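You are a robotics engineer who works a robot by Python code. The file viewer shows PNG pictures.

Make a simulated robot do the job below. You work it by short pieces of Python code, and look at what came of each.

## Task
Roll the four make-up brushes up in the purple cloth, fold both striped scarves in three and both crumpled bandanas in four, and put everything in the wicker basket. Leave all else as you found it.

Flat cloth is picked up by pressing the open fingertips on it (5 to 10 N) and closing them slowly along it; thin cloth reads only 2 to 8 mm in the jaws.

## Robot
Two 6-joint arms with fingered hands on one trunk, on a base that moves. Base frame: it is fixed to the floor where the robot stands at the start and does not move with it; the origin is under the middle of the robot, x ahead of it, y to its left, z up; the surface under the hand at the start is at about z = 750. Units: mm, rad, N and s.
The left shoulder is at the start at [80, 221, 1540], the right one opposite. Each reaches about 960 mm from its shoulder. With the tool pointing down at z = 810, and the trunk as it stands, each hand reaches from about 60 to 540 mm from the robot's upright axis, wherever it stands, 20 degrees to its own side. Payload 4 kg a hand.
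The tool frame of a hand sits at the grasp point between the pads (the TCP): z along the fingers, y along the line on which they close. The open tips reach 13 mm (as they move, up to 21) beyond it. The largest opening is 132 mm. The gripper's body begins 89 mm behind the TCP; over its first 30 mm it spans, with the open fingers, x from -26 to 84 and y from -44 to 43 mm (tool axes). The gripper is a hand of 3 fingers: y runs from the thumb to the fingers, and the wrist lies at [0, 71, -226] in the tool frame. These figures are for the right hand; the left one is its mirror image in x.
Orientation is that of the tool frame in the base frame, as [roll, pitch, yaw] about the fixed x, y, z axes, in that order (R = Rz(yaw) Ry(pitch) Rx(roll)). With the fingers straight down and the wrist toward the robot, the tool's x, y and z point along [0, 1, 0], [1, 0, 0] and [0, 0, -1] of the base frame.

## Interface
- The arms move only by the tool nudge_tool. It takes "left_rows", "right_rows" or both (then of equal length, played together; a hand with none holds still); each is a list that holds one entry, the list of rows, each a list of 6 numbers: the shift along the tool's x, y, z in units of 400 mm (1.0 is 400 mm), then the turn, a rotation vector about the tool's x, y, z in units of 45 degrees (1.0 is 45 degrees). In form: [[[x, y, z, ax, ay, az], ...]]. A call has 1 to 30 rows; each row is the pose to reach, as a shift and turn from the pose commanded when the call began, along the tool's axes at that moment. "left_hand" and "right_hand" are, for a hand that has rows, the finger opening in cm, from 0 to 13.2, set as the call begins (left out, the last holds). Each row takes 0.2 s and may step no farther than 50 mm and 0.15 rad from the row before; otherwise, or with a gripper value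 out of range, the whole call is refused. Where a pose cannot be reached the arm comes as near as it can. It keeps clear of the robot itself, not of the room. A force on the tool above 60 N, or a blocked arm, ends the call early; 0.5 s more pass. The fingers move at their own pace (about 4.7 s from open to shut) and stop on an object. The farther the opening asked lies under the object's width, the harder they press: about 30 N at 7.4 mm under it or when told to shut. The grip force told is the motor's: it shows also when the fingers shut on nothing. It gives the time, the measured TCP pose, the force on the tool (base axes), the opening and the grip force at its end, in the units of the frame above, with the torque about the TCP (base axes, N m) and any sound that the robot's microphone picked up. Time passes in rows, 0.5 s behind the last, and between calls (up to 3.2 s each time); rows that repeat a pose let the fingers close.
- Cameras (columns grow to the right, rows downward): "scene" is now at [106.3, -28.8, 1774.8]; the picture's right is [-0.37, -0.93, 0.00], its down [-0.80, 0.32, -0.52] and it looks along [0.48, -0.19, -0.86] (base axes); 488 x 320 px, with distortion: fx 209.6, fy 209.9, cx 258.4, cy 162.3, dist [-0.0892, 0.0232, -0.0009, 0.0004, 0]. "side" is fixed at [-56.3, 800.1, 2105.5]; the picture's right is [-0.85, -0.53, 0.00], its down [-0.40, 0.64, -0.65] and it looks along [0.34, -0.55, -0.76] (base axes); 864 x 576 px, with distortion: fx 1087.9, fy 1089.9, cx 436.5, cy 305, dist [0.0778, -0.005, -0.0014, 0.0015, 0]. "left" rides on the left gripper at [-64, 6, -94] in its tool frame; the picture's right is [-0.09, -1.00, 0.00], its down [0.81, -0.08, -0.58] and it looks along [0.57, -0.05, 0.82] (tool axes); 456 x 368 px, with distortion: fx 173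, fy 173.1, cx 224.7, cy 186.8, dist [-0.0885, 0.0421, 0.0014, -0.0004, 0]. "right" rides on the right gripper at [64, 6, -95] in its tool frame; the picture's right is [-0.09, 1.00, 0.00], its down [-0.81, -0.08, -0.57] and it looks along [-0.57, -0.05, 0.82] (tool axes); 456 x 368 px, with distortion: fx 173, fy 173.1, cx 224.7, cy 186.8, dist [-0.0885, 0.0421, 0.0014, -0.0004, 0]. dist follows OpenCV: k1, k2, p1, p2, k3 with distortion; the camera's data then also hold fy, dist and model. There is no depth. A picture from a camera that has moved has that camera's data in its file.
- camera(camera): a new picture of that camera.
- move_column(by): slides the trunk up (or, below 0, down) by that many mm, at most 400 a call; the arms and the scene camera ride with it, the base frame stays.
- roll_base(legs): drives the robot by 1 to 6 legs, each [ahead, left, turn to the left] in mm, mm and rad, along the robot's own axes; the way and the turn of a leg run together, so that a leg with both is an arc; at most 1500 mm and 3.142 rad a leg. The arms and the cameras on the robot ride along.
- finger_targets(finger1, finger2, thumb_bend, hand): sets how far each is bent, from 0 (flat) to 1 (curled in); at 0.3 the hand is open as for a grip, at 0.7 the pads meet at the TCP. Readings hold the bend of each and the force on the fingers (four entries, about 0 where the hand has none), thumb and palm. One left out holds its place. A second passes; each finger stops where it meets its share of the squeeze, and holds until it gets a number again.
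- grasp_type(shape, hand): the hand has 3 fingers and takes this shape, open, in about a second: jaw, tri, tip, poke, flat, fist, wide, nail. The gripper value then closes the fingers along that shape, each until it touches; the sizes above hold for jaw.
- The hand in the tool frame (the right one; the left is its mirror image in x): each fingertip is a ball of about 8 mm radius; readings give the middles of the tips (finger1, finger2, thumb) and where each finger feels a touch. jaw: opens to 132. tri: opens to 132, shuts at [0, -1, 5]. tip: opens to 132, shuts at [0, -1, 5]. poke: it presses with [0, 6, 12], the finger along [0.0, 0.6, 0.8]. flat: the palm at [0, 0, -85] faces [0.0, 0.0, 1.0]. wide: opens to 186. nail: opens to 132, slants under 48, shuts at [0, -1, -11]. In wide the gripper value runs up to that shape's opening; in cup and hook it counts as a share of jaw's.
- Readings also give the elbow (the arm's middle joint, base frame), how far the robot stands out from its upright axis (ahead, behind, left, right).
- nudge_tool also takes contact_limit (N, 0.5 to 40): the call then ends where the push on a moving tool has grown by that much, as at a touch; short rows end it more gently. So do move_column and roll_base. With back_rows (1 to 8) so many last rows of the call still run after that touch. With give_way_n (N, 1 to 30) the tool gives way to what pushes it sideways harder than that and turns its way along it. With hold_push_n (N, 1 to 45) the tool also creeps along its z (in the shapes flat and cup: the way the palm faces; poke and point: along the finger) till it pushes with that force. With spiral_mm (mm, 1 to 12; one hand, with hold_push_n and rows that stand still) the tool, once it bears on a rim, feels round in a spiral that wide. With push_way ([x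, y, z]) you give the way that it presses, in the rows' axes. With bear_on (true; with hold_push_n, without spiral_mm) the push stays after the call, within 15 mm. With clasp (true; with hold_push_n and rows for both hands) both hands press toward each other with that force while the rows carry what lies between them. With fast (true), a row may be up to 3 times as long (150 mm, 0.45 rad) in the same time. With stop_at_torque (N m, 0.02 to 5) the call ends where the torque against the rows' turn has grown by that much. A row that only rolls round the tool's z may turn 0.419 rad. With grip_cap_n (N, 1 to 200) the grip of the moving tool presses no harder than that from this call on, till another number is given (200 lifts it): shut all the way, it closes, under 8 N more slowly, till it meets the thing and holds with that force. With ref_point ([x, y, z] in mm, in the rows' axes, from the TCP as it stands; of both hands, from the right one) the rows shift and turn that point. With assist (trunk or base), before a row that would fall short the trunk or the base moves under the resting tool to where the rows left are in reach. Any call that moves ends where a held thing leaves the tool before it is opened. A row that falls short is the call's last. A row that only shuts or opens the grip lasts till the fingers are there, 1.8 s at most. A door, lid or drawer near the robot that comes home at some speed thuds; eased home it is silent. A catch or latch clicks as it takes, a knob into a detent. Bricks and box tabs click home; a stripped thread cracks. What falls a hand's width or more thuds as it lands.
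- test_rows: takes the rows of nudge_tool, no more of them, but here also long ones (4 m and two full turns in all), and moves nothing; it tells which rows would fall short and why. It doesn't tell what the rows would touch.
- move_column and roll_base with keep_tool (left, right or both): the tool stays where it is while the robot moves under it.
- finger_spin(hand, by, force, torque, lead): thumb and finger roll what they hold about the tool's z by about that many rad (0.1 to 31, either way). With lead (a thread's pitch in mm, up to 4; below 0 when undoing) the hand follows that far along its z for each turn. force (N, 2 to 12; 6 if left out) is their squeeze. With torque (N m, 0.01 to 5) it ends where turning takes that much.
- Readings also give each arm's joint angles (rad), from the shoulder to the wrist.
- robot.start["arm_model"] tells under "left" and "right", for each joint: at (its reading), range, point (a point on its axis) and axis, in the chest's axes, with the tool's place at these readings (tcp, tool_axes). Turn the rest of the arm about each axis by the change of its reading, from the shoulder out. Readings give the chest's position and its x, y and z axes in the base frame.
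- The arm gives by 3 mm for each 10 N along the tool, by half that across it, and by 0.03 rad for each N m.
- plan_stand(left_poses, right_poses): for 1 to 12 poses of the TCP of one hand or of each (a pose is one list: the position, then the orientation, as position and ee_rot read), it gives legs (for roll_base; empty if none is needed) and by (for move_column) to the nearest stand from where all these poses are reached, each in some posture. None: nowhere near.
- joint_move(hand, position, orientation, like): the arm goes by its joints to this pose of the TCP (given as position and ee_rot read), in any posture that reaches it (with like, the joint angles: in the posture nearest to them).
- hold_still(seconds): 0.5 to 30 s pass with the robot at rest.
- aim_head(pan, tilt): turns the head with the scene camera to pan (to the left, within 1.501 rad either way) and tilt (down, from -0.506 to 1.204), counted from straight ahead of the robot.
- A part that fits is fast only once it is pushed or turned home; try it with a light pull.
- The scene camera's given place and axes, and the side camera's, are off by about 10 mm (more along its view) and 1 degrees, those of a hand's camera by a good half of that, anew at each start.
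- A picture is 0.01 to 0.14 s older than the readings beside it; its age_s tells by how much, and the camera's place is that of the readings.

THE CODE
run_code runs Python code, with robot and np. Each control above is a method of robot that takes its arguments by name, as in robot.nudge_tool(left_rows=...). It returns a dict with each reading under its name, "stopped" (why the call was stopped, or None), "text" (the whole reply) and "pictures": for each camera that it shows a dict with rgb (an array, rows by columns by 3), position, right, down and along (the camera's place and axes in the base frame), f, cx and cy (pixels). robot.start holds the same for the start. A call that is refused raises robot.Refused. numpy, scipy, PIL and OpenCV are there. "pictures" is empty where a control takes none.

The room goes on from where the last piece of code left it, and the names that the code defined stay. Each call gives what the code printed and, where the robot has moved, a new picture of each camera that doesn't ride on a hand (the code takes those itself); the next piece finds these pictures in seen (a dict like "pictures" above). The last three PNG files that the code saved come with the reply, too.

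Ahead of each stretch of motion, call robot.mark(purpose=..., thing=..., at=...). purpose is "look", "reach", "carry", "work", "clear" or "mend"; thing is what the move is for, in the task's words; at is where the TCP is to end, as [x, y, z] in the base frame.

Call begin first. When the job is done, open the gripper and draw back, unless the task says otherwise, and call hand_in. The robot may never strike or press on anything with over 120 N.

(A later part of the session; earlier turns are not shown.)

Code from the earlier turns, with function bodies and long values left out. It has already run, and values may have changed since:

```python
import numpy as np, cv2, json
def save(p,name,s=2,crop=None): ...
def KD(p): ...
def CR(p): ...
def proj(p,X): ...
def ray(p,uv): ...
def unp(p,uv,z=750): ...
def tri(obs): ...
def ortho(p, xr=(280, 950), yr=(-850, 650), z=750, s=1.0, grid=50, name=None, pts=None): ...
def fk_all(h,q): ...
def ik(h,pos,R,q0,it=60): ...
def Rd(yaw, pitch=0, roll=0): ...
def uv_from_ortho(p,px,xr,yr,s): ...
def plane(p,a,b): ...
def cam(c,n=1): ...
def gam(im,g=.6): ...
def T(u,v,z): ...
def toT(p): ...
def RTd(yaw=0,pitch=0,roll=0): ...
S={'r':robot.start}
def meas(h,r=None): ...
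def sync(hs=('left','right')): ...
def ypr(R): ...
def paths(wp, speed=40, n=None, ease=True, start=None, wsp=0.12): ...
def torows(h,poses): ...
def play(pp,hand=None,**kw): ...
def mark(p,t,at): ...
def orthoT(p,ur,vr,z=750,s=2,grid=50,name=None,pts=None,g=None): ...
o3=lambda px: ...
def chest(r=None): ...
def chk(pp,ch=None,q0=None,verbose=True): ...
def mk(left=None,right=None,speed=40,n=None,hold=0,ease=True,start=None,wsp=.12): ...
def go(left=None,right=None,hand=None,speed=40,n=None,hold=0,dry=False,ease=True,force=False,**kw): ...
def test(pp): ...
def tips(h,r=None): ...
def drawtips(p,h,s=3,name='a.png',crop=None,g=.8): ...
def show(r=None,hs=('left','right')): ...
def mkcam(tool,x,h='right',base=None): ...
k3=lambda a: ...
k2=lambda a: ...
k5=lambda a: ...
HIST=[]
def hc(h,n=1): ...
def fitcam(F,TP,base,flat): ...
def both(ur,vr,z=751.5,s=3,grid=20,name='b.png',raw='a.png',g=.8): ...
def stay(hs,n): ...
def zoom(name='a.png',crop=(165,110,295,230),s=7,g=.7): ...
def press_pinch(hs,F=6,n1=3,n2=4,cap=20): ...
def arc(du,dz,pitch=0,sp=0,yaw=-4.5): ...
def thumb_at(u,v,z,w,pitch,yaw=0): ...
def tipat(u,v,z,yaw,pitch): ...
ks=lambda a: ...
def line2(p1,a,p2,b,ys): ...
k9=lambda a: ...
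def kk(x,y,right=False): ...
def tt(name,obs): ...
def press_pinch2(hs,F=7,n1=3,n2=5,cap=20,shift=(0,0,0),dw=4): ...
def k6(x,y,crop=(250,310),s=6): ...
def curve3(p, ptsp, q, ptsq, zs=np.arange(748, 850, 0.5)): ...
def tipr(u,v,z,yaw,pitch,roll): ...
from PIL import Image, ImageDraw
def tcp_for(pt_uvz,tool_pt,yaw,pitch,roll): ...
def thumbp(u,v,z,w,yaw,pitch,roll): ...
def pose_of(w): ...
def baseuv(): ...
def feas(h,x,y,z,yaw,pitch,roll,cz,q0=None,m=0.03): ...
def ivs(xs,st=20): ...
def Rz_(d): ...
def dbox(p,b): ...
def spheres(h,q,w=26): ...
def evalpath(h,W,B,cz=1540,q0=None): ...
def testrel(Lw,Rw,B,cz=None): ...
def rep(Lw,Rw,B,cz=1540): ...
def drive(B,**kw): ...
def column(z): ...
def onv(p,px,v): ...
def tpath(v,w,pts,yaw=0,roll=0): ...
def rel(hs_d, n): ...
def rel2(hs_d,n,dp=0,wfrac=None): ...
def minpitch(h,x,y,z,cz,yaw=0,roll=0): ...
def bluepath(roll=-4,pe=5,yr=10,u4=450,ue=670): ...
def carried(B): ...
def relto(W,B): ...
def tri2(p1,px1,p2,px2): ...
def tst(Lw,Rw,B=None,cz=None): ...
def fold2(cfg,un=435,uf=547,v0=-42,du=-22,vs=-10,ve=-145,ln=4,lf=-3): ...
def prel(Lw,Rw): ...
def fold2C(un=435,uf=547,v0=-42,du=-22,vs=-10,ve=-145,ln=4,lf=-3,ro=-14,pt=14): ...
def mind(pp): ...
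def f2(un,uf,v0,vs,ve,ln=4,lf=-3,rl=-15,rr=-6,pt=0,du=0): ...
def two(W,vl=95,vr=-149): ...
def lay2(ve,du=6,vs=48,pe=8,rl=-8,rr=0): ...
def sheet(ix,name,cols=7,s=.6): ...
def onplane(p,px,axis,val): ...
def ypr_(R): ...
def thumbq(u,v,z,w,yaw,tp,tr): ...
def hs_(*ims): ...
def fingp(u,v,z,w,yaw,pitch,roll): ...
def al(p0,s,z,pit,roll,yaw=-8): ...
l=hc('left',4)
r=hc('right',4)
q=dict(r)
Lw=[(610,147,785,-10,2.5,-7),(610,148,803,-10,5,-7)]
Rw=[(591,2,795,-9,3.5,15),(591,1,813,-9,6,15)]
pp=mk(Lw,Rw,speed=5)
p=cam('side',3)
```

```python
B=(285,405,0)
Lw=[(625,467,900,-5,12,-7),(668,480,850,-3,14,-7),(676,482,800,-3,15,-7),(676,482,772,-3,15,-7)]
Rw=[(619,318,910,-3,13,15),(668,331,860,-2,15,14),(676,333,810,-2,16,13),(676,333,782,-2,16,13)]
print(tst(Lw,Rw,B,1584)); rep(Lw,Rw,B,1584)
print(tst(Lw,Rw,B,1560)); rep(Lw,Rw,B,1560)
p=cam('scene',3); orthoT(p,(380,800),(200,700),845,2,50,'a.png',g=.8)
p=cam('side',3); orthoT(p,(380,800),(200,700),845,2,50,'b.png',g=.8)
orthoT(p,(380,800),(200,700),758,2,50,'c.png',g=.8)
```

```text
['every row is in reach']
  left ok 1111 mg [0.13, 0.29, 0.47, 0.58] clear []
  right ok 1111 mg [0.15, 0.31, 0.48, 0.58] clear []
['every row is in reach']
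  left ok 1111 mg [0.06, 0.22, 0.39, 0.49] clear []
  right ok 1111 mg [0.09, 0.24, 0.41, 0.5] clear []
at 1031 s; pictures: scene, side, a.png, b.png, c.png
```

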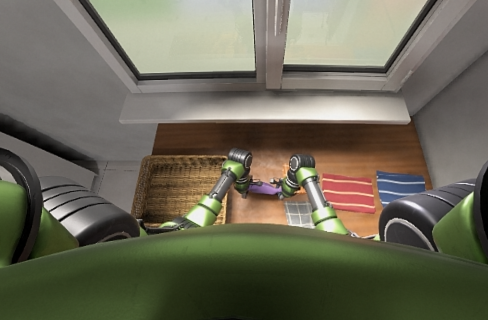

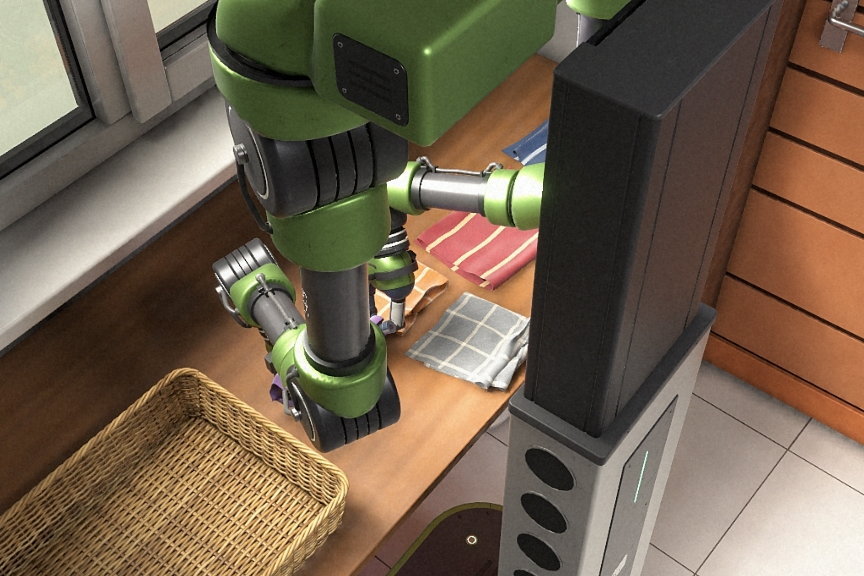

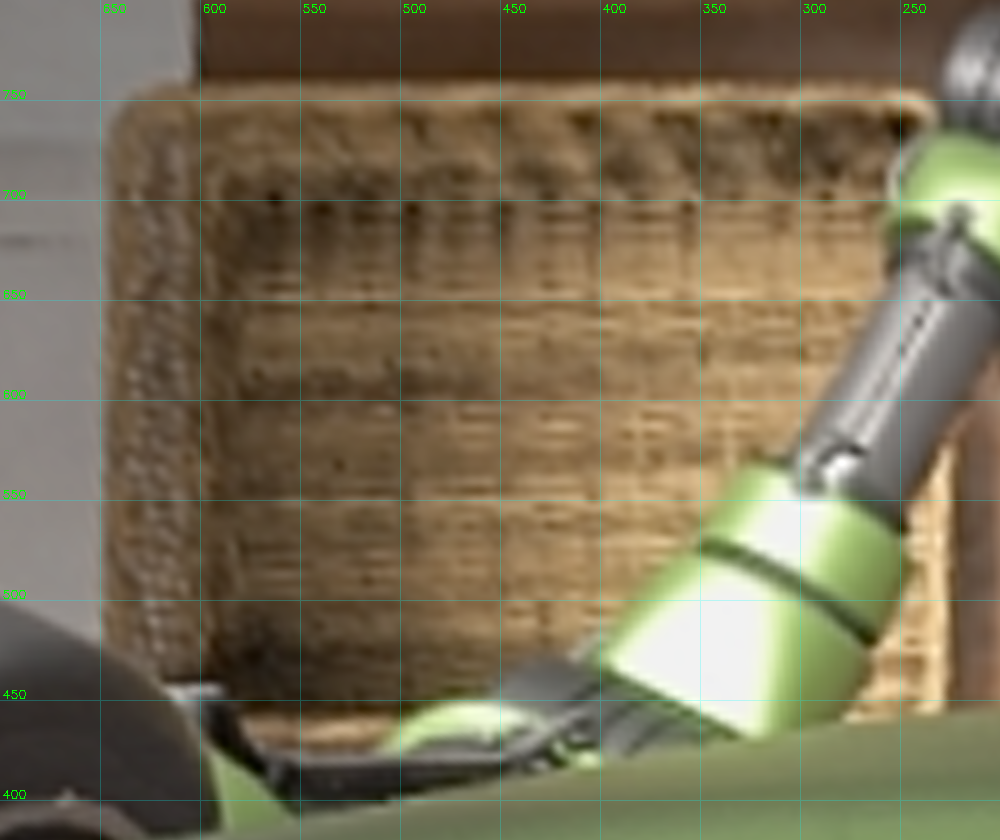

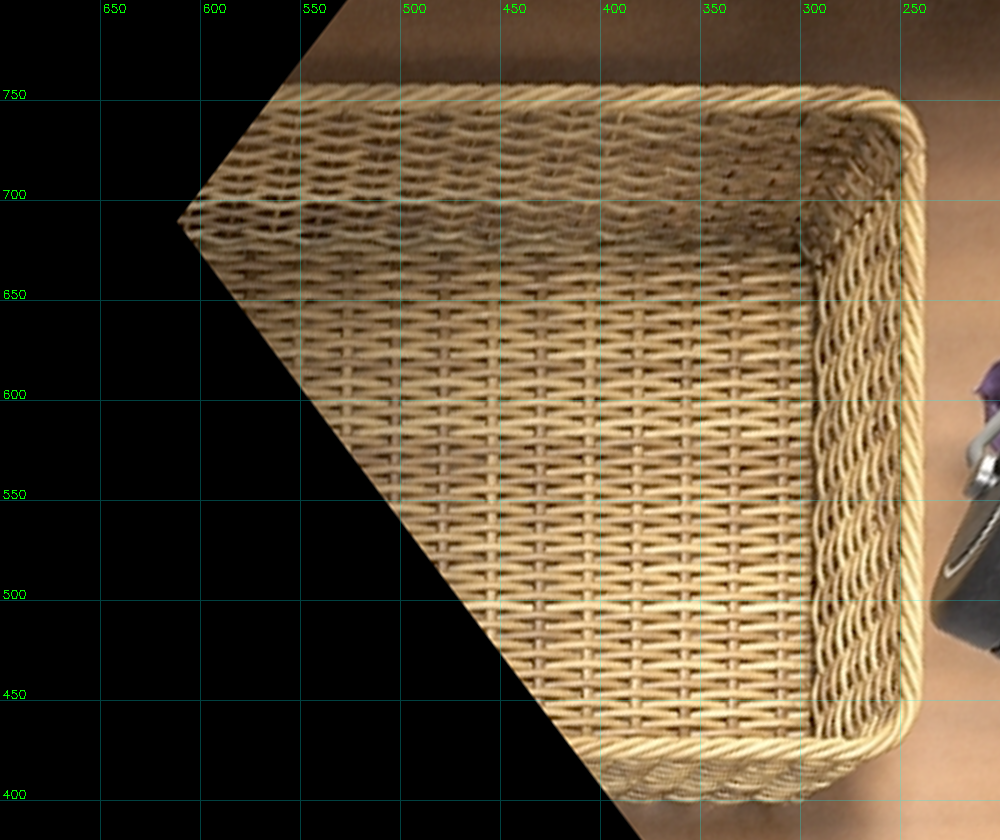

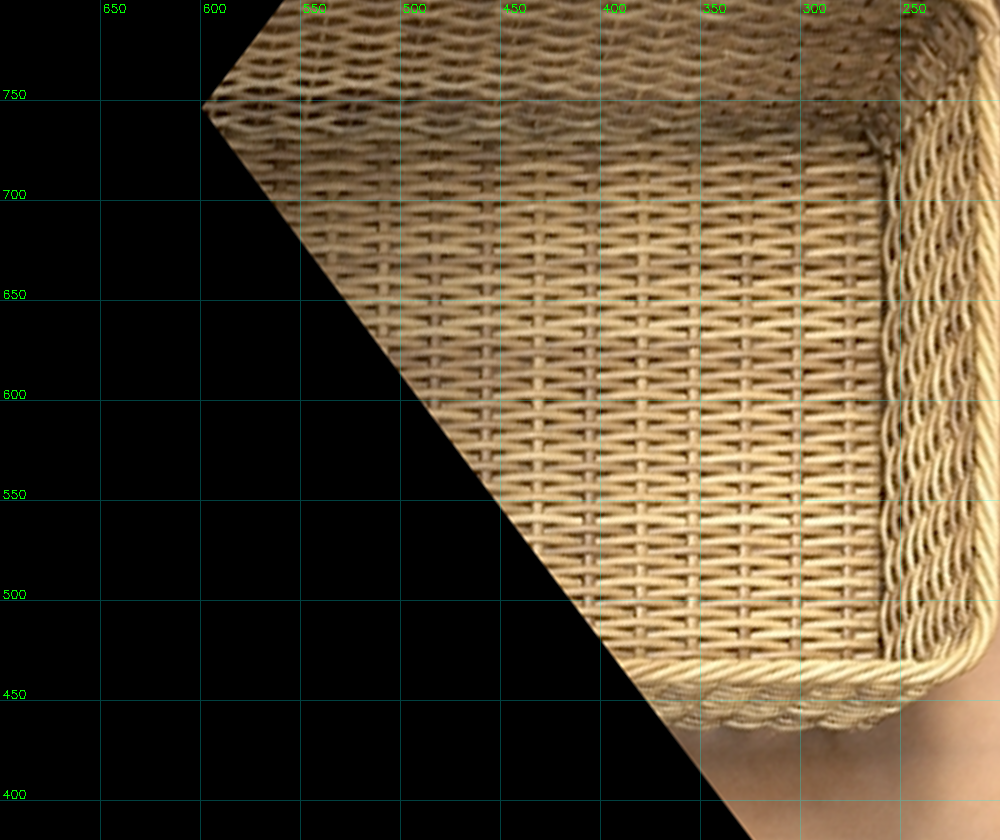

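```python
mark('carry','purple cloth rolled round the brushes',(615,150,898))
column(1584)
Lw=[(612,149,898,-6,12,-7)]
Rw=[(603,0,906,-4,13,15)]
pp=mk(Lw,Rw,speed=10)
print(len(pp['left']), mind(pp), 'every row' in test(pp)['text'])
play(pp); show()
both(None,None)
p=cam('side',3); save(p,'c.png',4,(200,260,440,460))
p=cam('scene',4); save(p,'b.png',8,(200,140,330,230))
```

```text
test 6 rows: ['every row is in reach']
6 [23 23 23 23 23 23] True
t 1033.8 stop  base [275.  88.] -0.2 chest z 1583.9
  left uvz [611.6 148.9 898.5] ypr [-6.1 11.6 -7. ] F [-0.5 -0.8 -1.4] w 16.8 g 8.3 ff [0.8, 1.8, 0.1, 0.0, 0.0, 0.0] q [-0.45 -0.17  1.63  0.26 -1.88  0.35]
  right uvz [6.030e+02 4.000e-01 9.071e+02] ypr [-4.1 12.9 15. ] F [-0.6 -0.2 -1.1] w 0.4 g 8.5 ff [0.0, 0.1, 0.0, 0.0, 0.0, 0.0] q [-0.26 -0.26  1.71  0.41 -1.84  0.29]
  extra {'left_touch': [[-11.3, 7.1, 8.6], [11.7, 7.3, 5.7], None], 'stops so far': 1}
at 1034 s; pictures: scene, side, a.png, c.png, b.png
```

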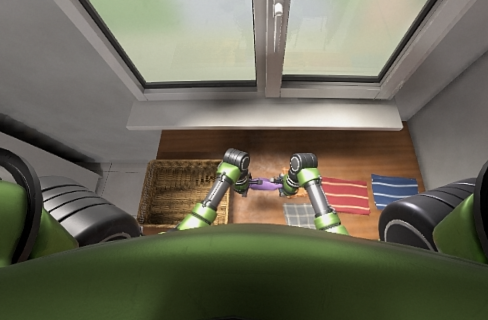

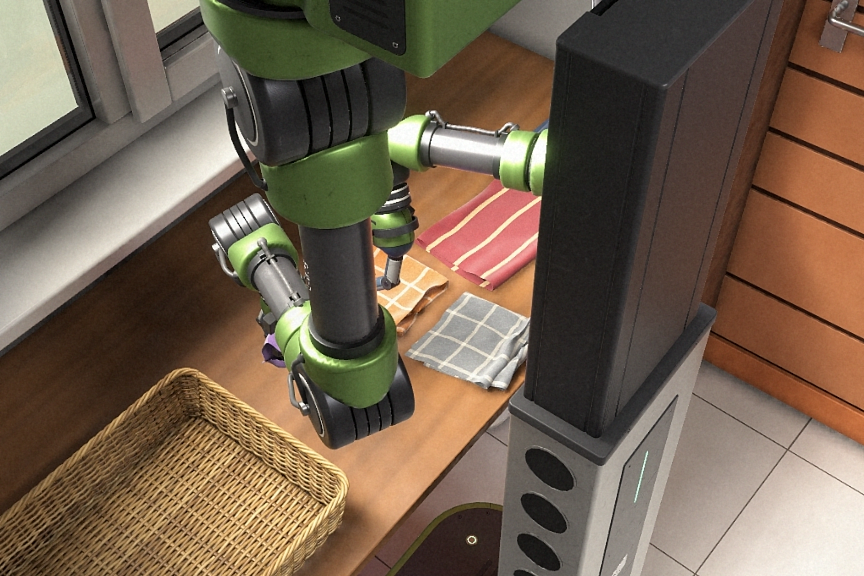

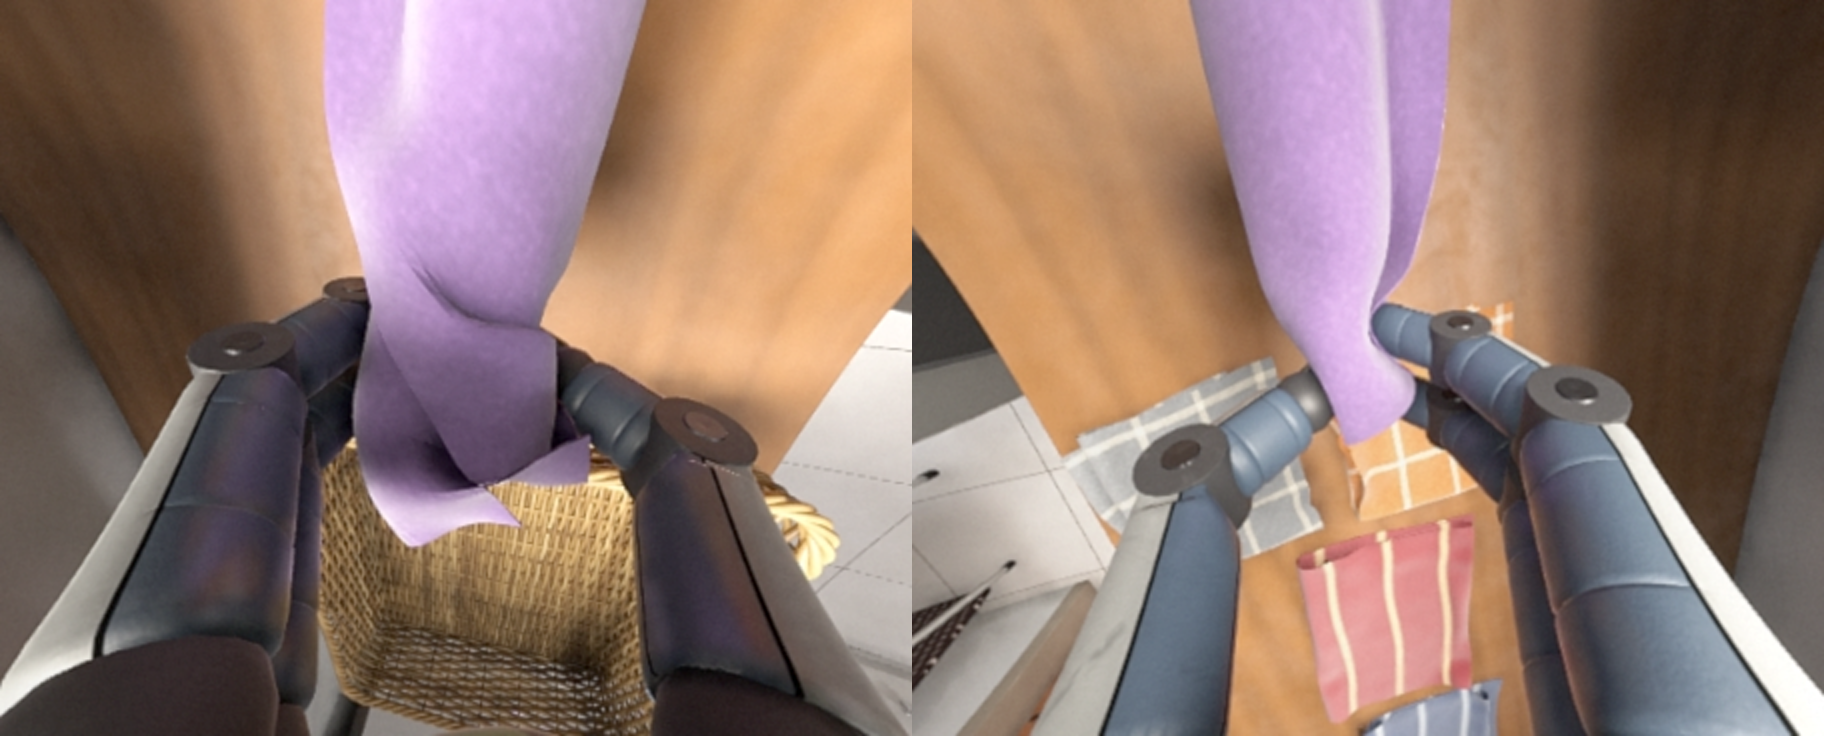

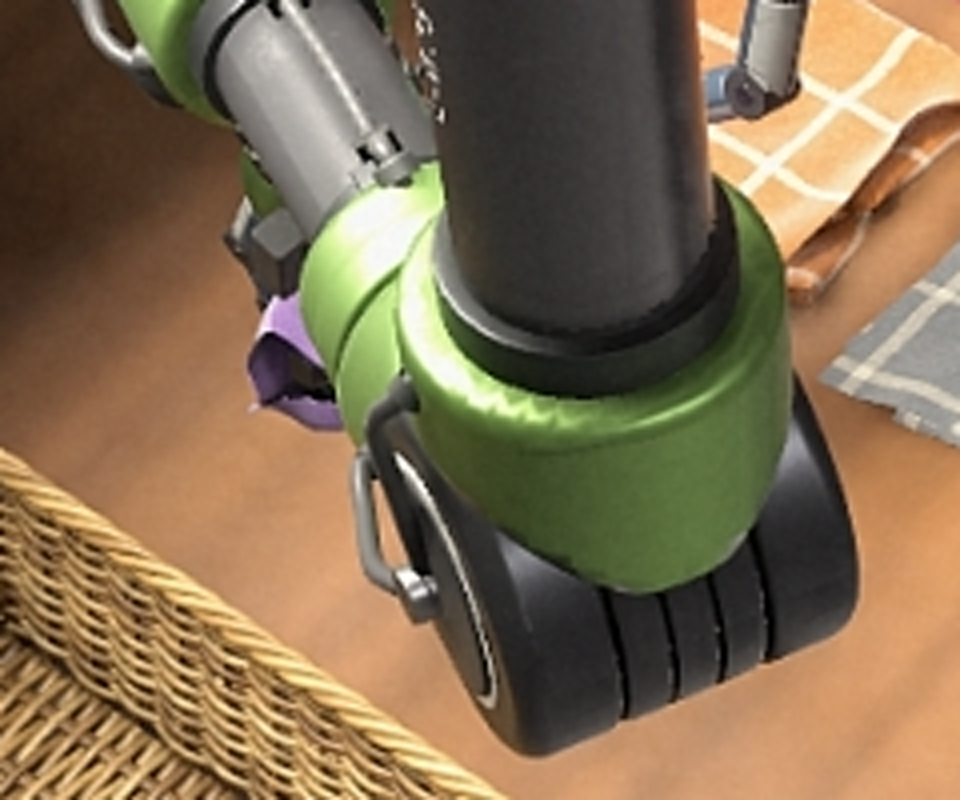

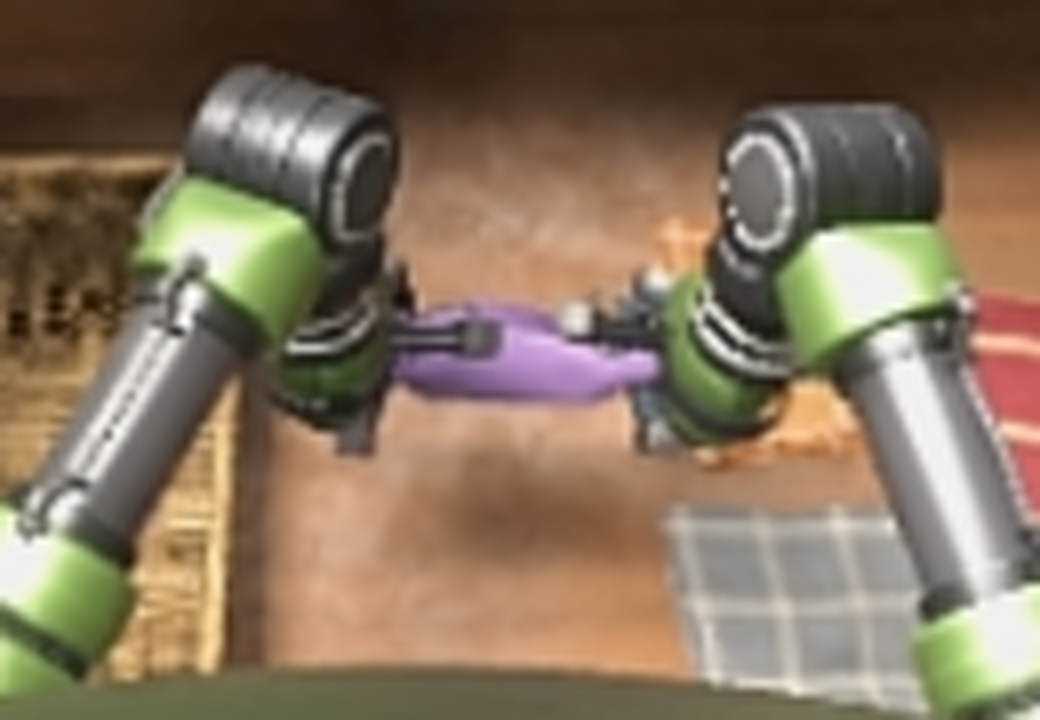

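```python
r=S['r']; print({k:v for k,v in r.items() if 'stand' in k or 'elbow' in k})
p=cam('scene',4); q=dict(p); q['rgb']=gam(p['rgb'],.6); save(q,'a.png',3)
orthoT(p,(-200,1100),(300,1700),0,.7,100,'b.png',g=.6)
```

```text
{'left_elbow': [361.0, 283.0, 1208.0], 'right_elbow': [281.0, -179.0, 1212.0], 'stands out': [420.0, 290.0, 320.0, 310.0]}
at 1034 s; pictures: a.png, b.png
```

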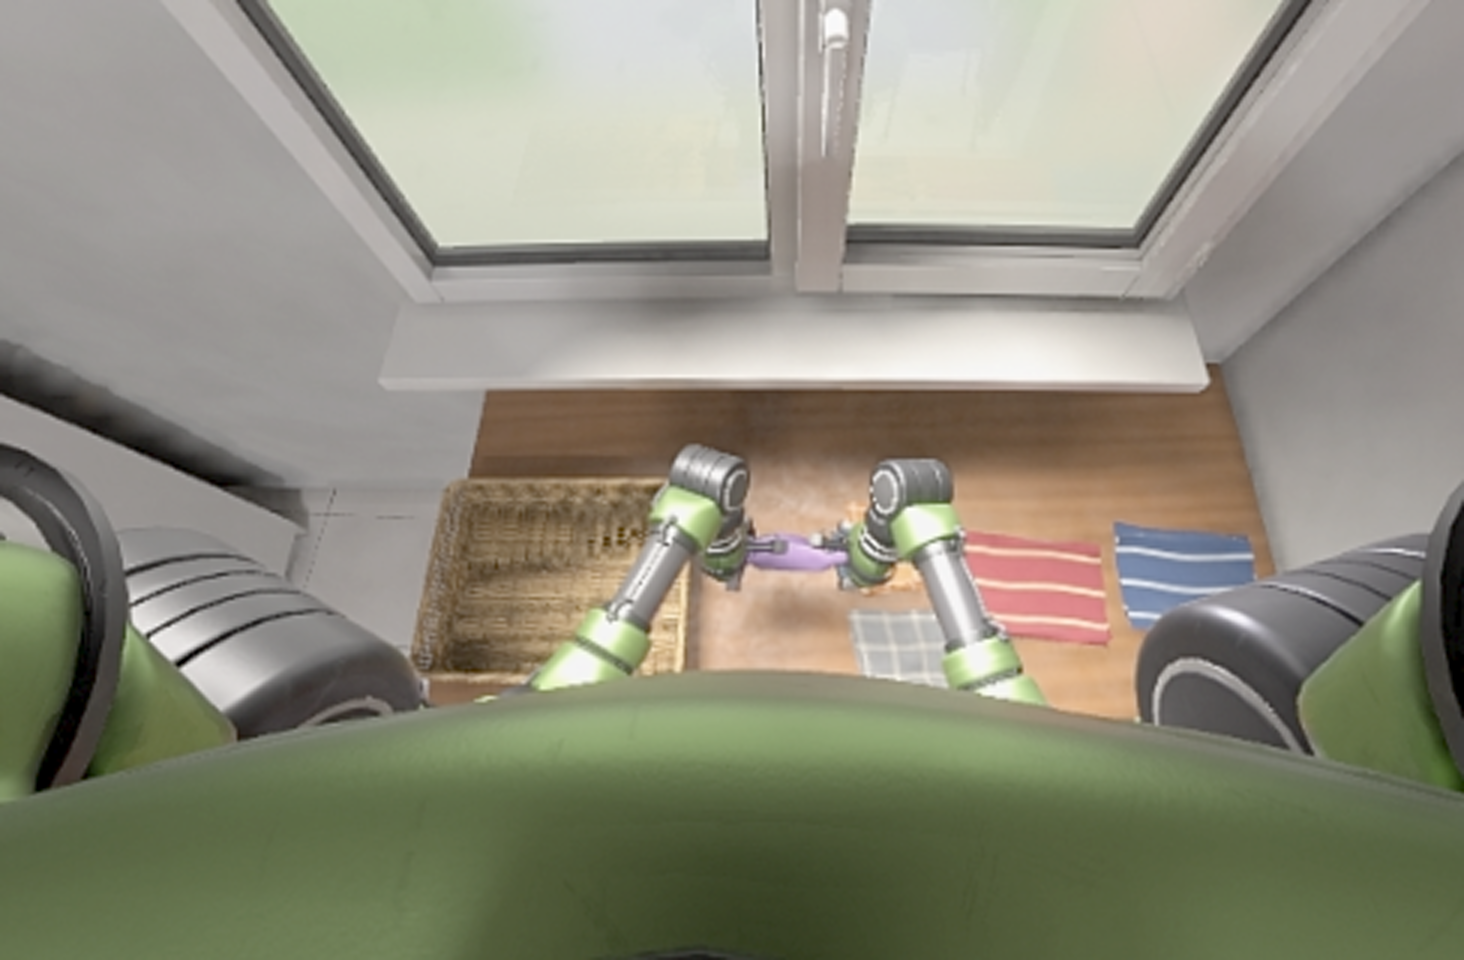

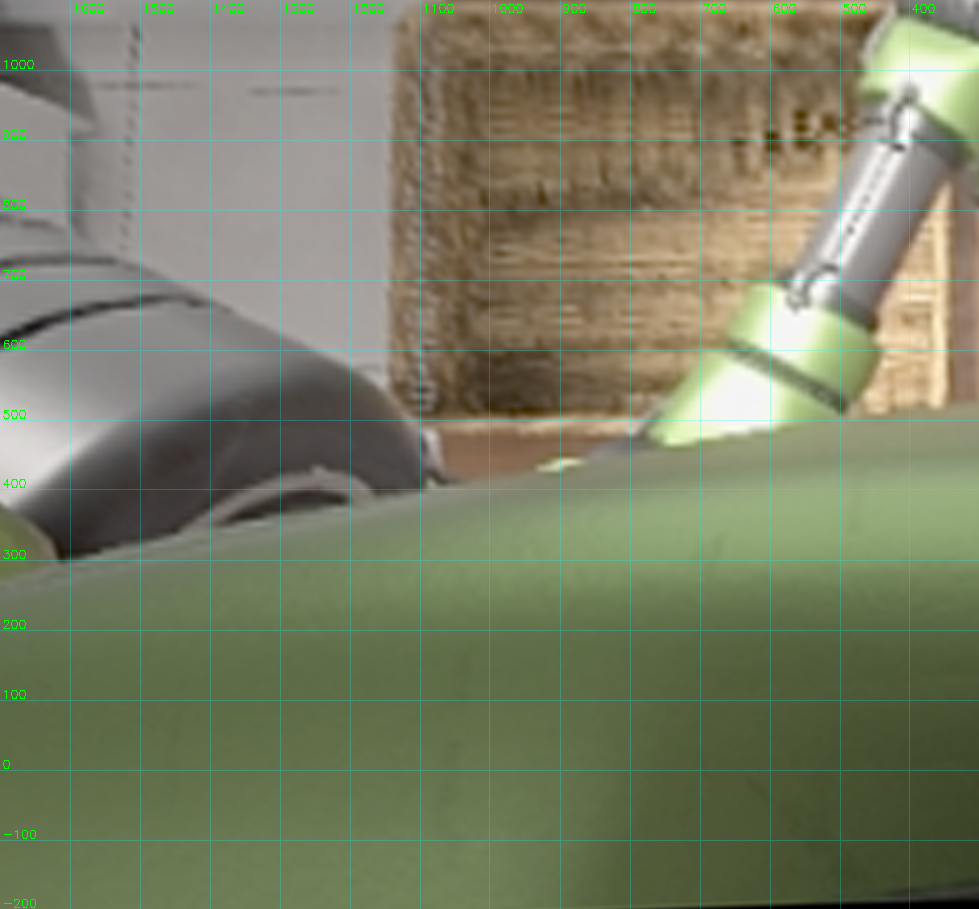

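```python
print(robot.start['pictures'].keys())
ims=[]
for k in robot.start['pictures']:
    p=robot.start['pictures'][k]; print(k,np.round(toT(p['position'])))
p=robot.start['pictures']['scene']; q=dict(p); q['rgb']=gam(p['rgb'],.6); save(q,'a.png',3)
p=robot.start['pictures']['side']; q=dict(p); q['rgb']=gam(p['rgb'],.6); save(q,'b.png',1.6)
# hand pictures with the camera nearest to the table's front edge
c=[(round(float(toT(q['position'])[0])),round(float(toT(q['position'])[1])),round(float(toT(q['position'])[2])),i,q['hand']) for i,q in enumerate(HIST)]
print(sorted(c)[:25])
```

```text
dict_keys(['scene', 'right', 'left', 'side'])
scene [ 109.  -18. 1775.]
right [ 511. -244.  949.]
left [ 639.  207. 1078.]
side [-133.  791. 2106.]
[(281, -398, 883, 206, 'right'), (288, -319, 888, 205, 'left'), (357, -132, 911, 293, 'left'), (363, 3, 1006, 285, 'left'), (364, -123, 871, 289, 'left'), (364, -123, 871, 291, 'left'), (365, -123, 871, 287, 'left'), (374, 82, 860, 96, 'left'), (374, 82, 860, 98, 'left'), (374, 82, 860, 100, 'left'), (374, 82, 860, 102, 'left'), (376, -56, 879, 279, 'left'), (381, -47, 896, 283, 'left'), (383, -57, 855, 281, 'left'), (388, -115, 899, 278, 'right'), (404, 41, 909, 126, 'right'), (404, 41, 909, 128, 'right'), (405, 14, 905, 277, 'left'), (407, 151, 898, 39, 'left'), (407, 151, 898, 42, 'left'), (410, 100, 869, 382, 'left'), (412, -642, 1016, 246, 'right'), (415, 68, 885, 130, 'right'), (416, 69, 854, 28, 'right'), (419, 163, 867, 109, 'right')]
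at 1034 s; pictures: a.png, b.png
```

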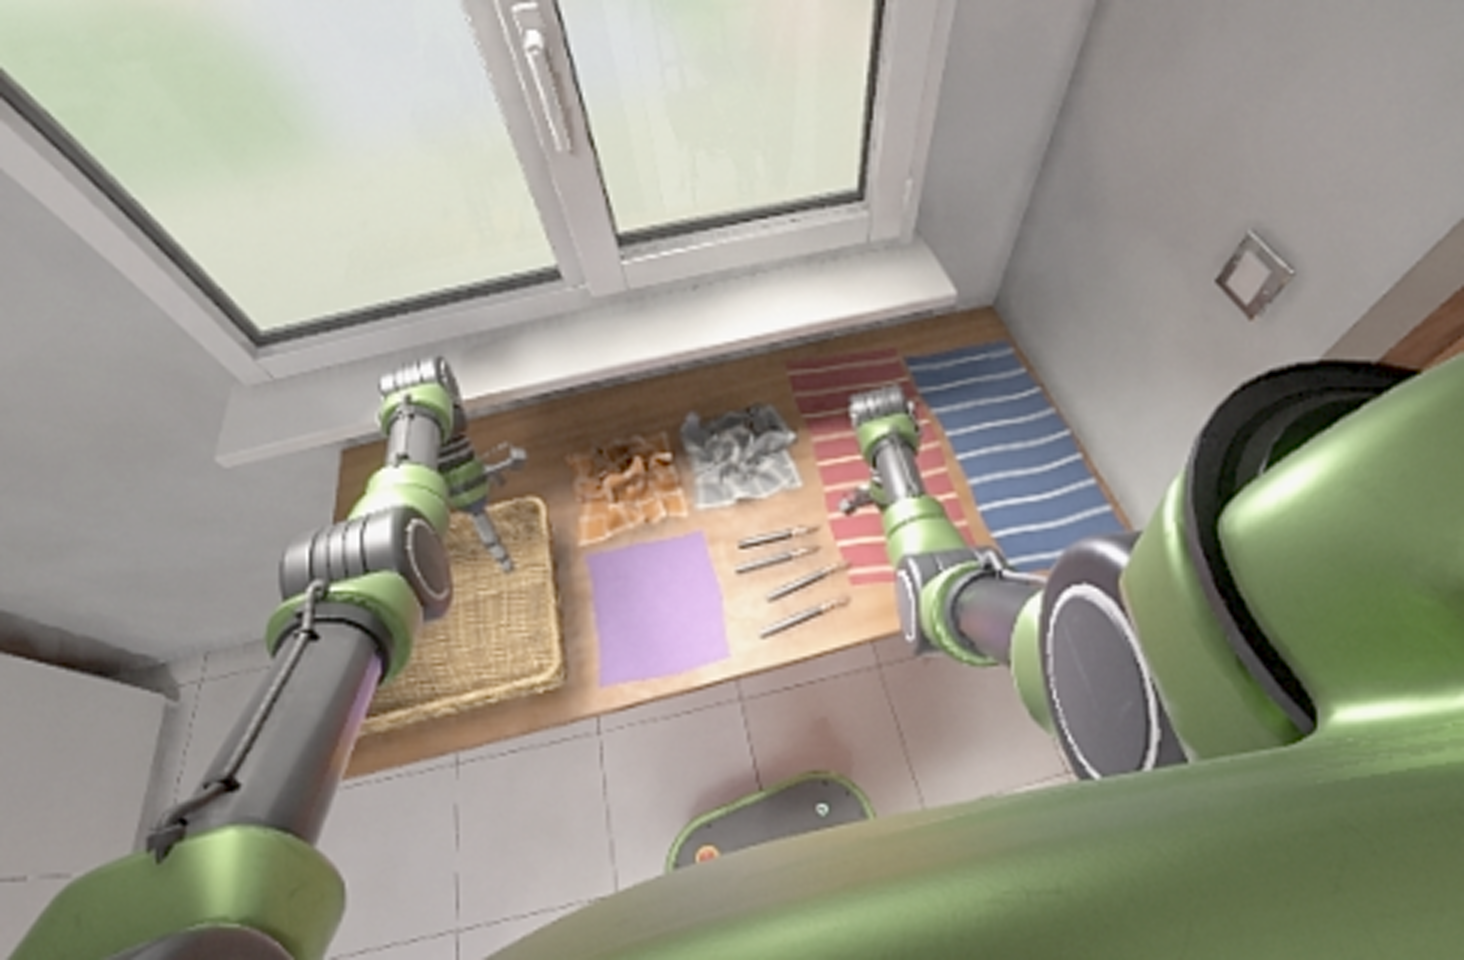

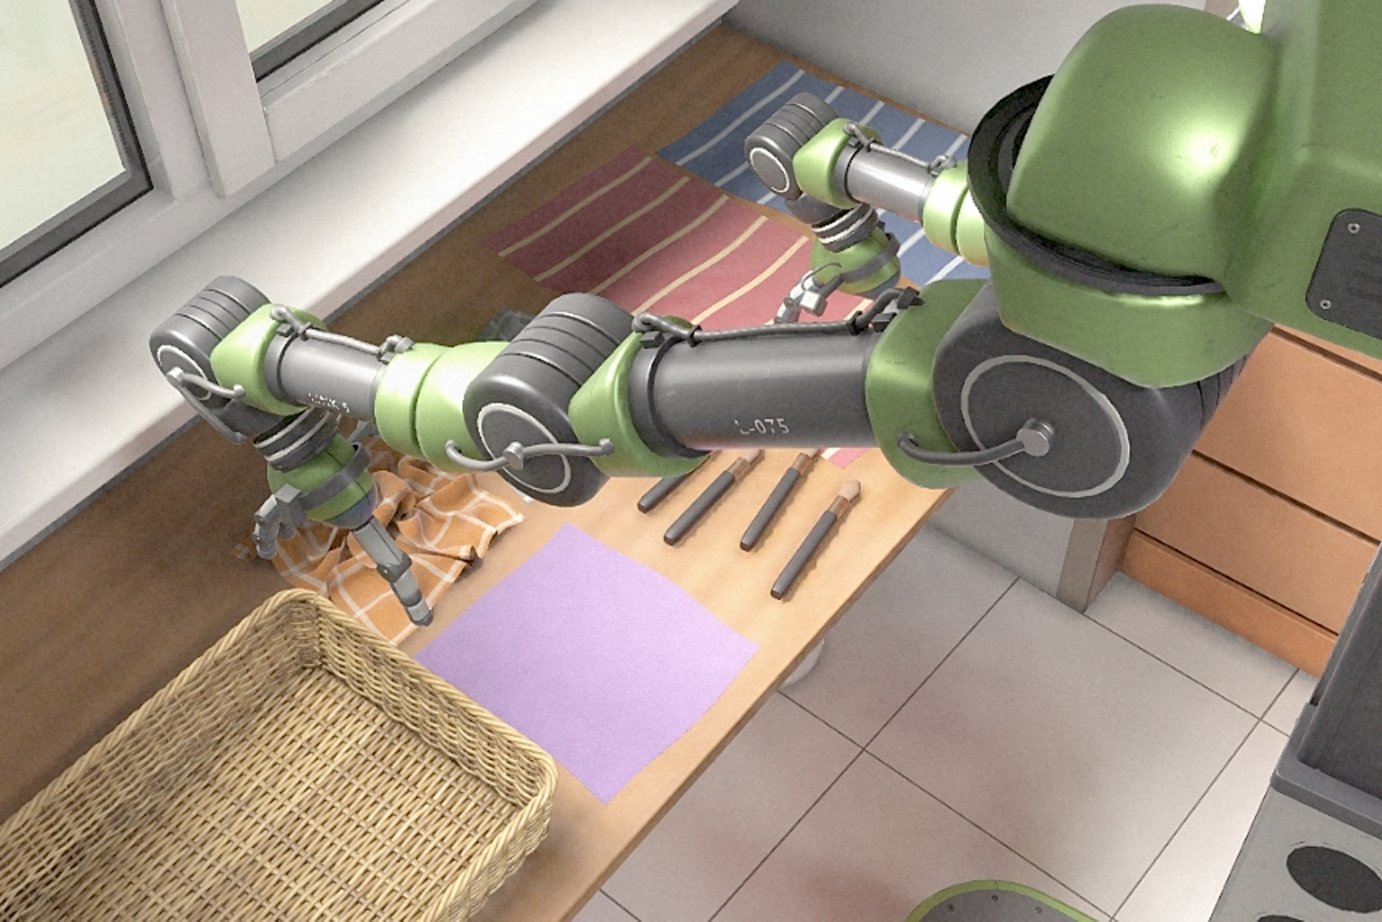

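```python
p=robot.start['pictures']['scene']; a=orthoT(p,(0,1000),(-600,1100),0,.55,100,g=.6)
p=robot.start['pictures']['side']; b=orthoT(p,(0,1000),(-900,400),0,.55,100,g=.6)
Image.fromarray(np.hstack([a,b])).save('a.png')
Image.fromarray(np.vstack([np.hstack([cv2.resize(gam(HIST[i]['rgb'],.6),None,fx=1.3,fy=1.3) for i in ix]) for ix in ((205,293,285),(289,96,39))])).save('b.png')
```

```text
at 1034 s; pictures: a.png, b.png
```

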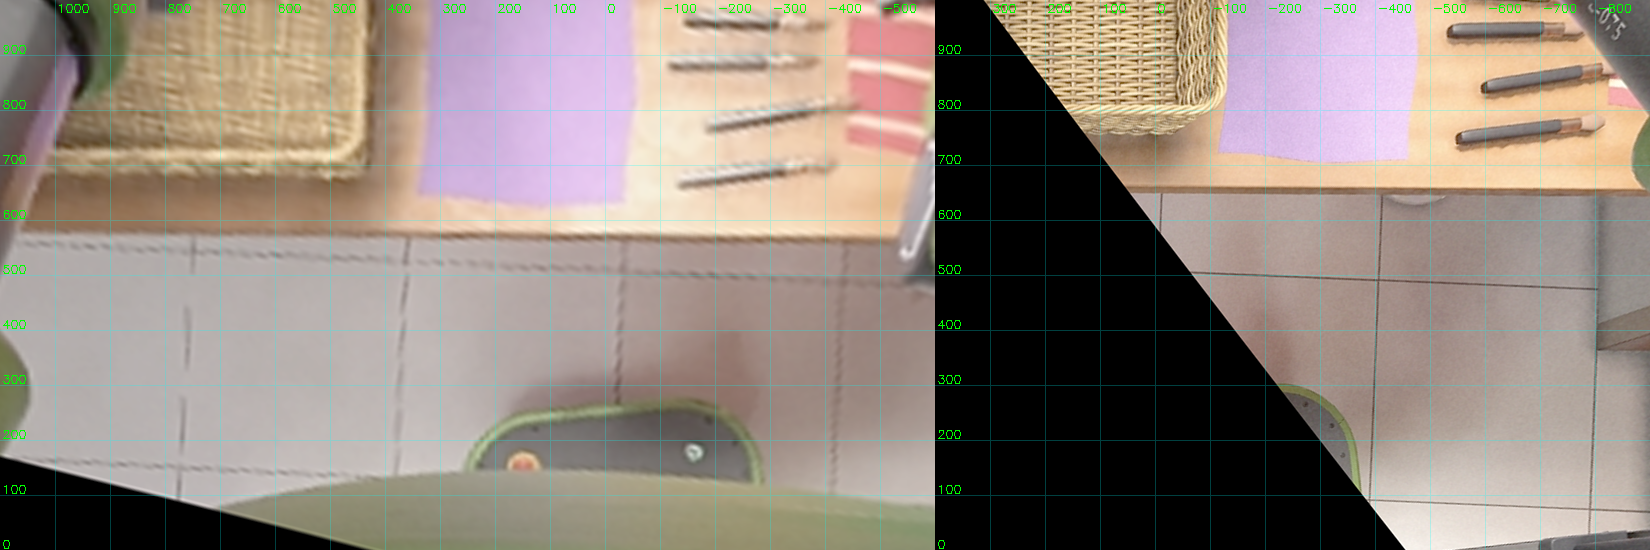

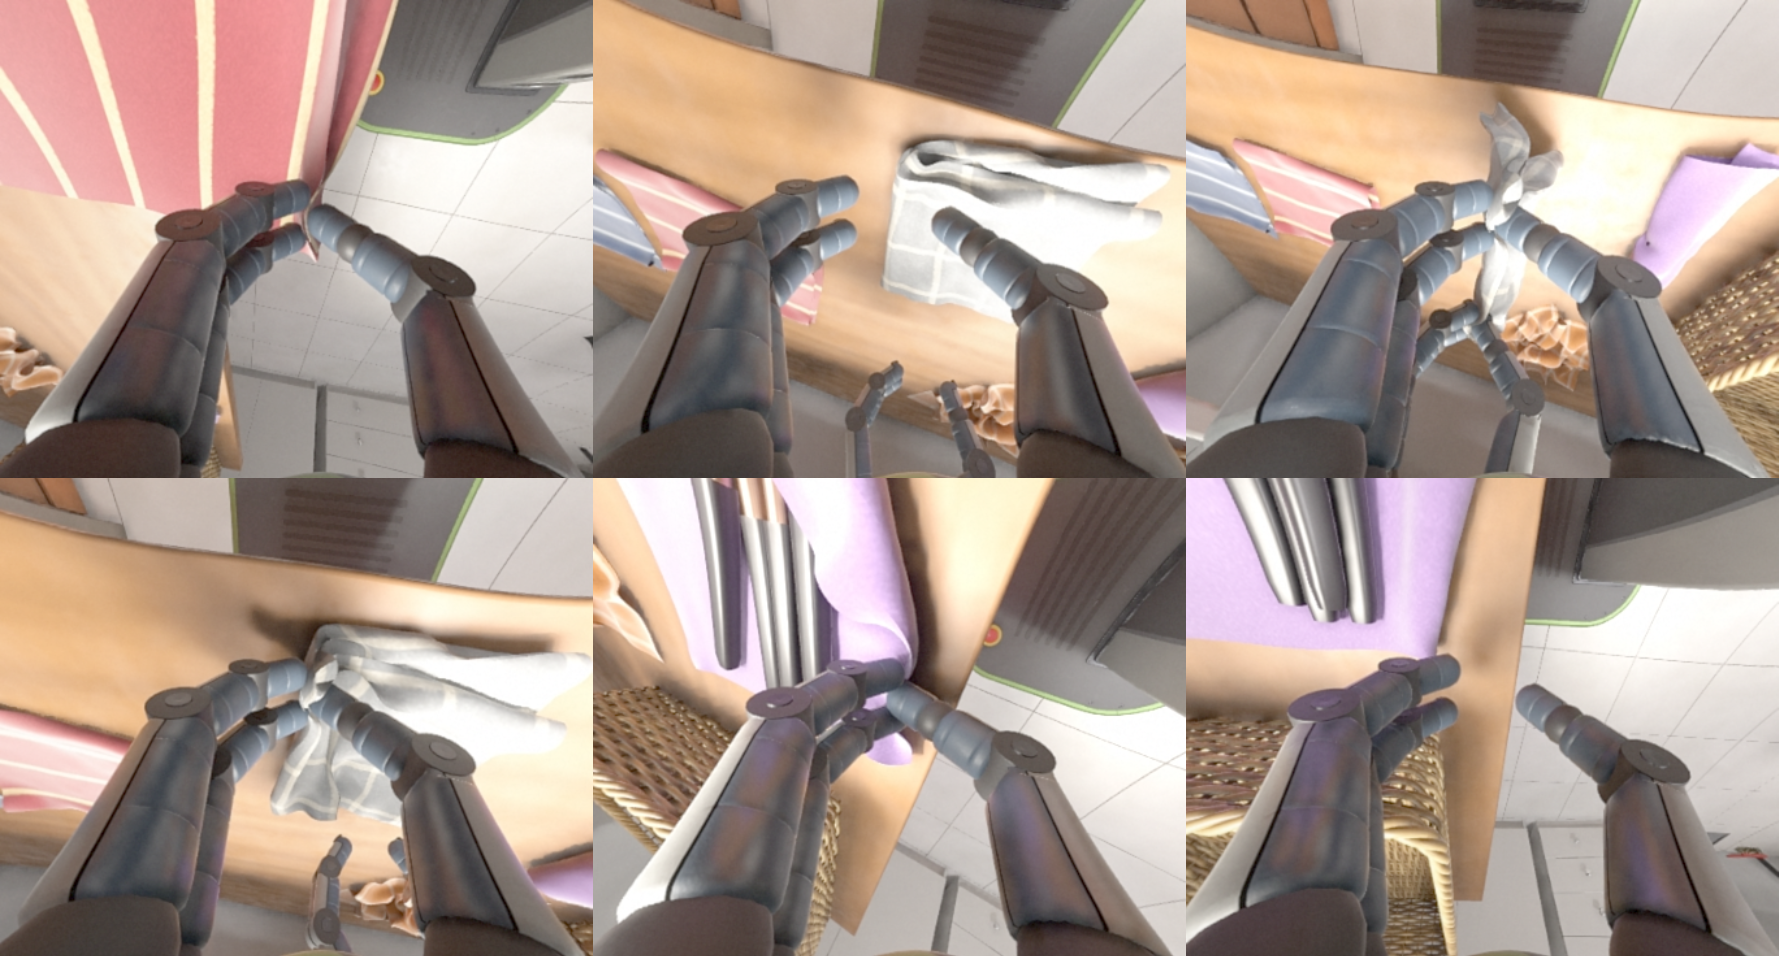

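```python
mark('carry','purple cloth rolled round the brushes',(622,466,898))
drive((285,405,-0.2)); show()
both((560,780),((380,580),(230,430)),z=760,s=3.5,grid=20)
p=cam('side',3); save(p,'c.png',3,(0,260,400,576))
```

```text
t 1045.7 stop  base [284. 406.] 0.2 chest z 1584.0
  left uvz [619.5 471.4 898.8] ypr [-6.1 12.1 -7.1] F [-1.1 -0.5 -0.4] w 16.6 g 7.7 ff [0.5, 1.8, 0.0, 0.1, 0.0, 0.1] q [-0.46 -0.17  1.64  0.25 -1.88  0.35]
  right uvz [611.1 322.8 907.2] ypr [-4.1 12.9 15. ] F [-0.5 -0.1  0.1] w 0.4 g 8.4 ff [0.0, 0.0, 0.1, 0.0, 0.1, 0.0] q [-0.26 -0.26  1.71  0.41 -1.84  0.29]
  extra {'left_touch': [[-11.3, 7.4, 7.8], [12.2, 8.4, 6.9], None], 'stops so far': 1}
at 1046 s; pictures: scene, side, a.png, b.png, c.png
```

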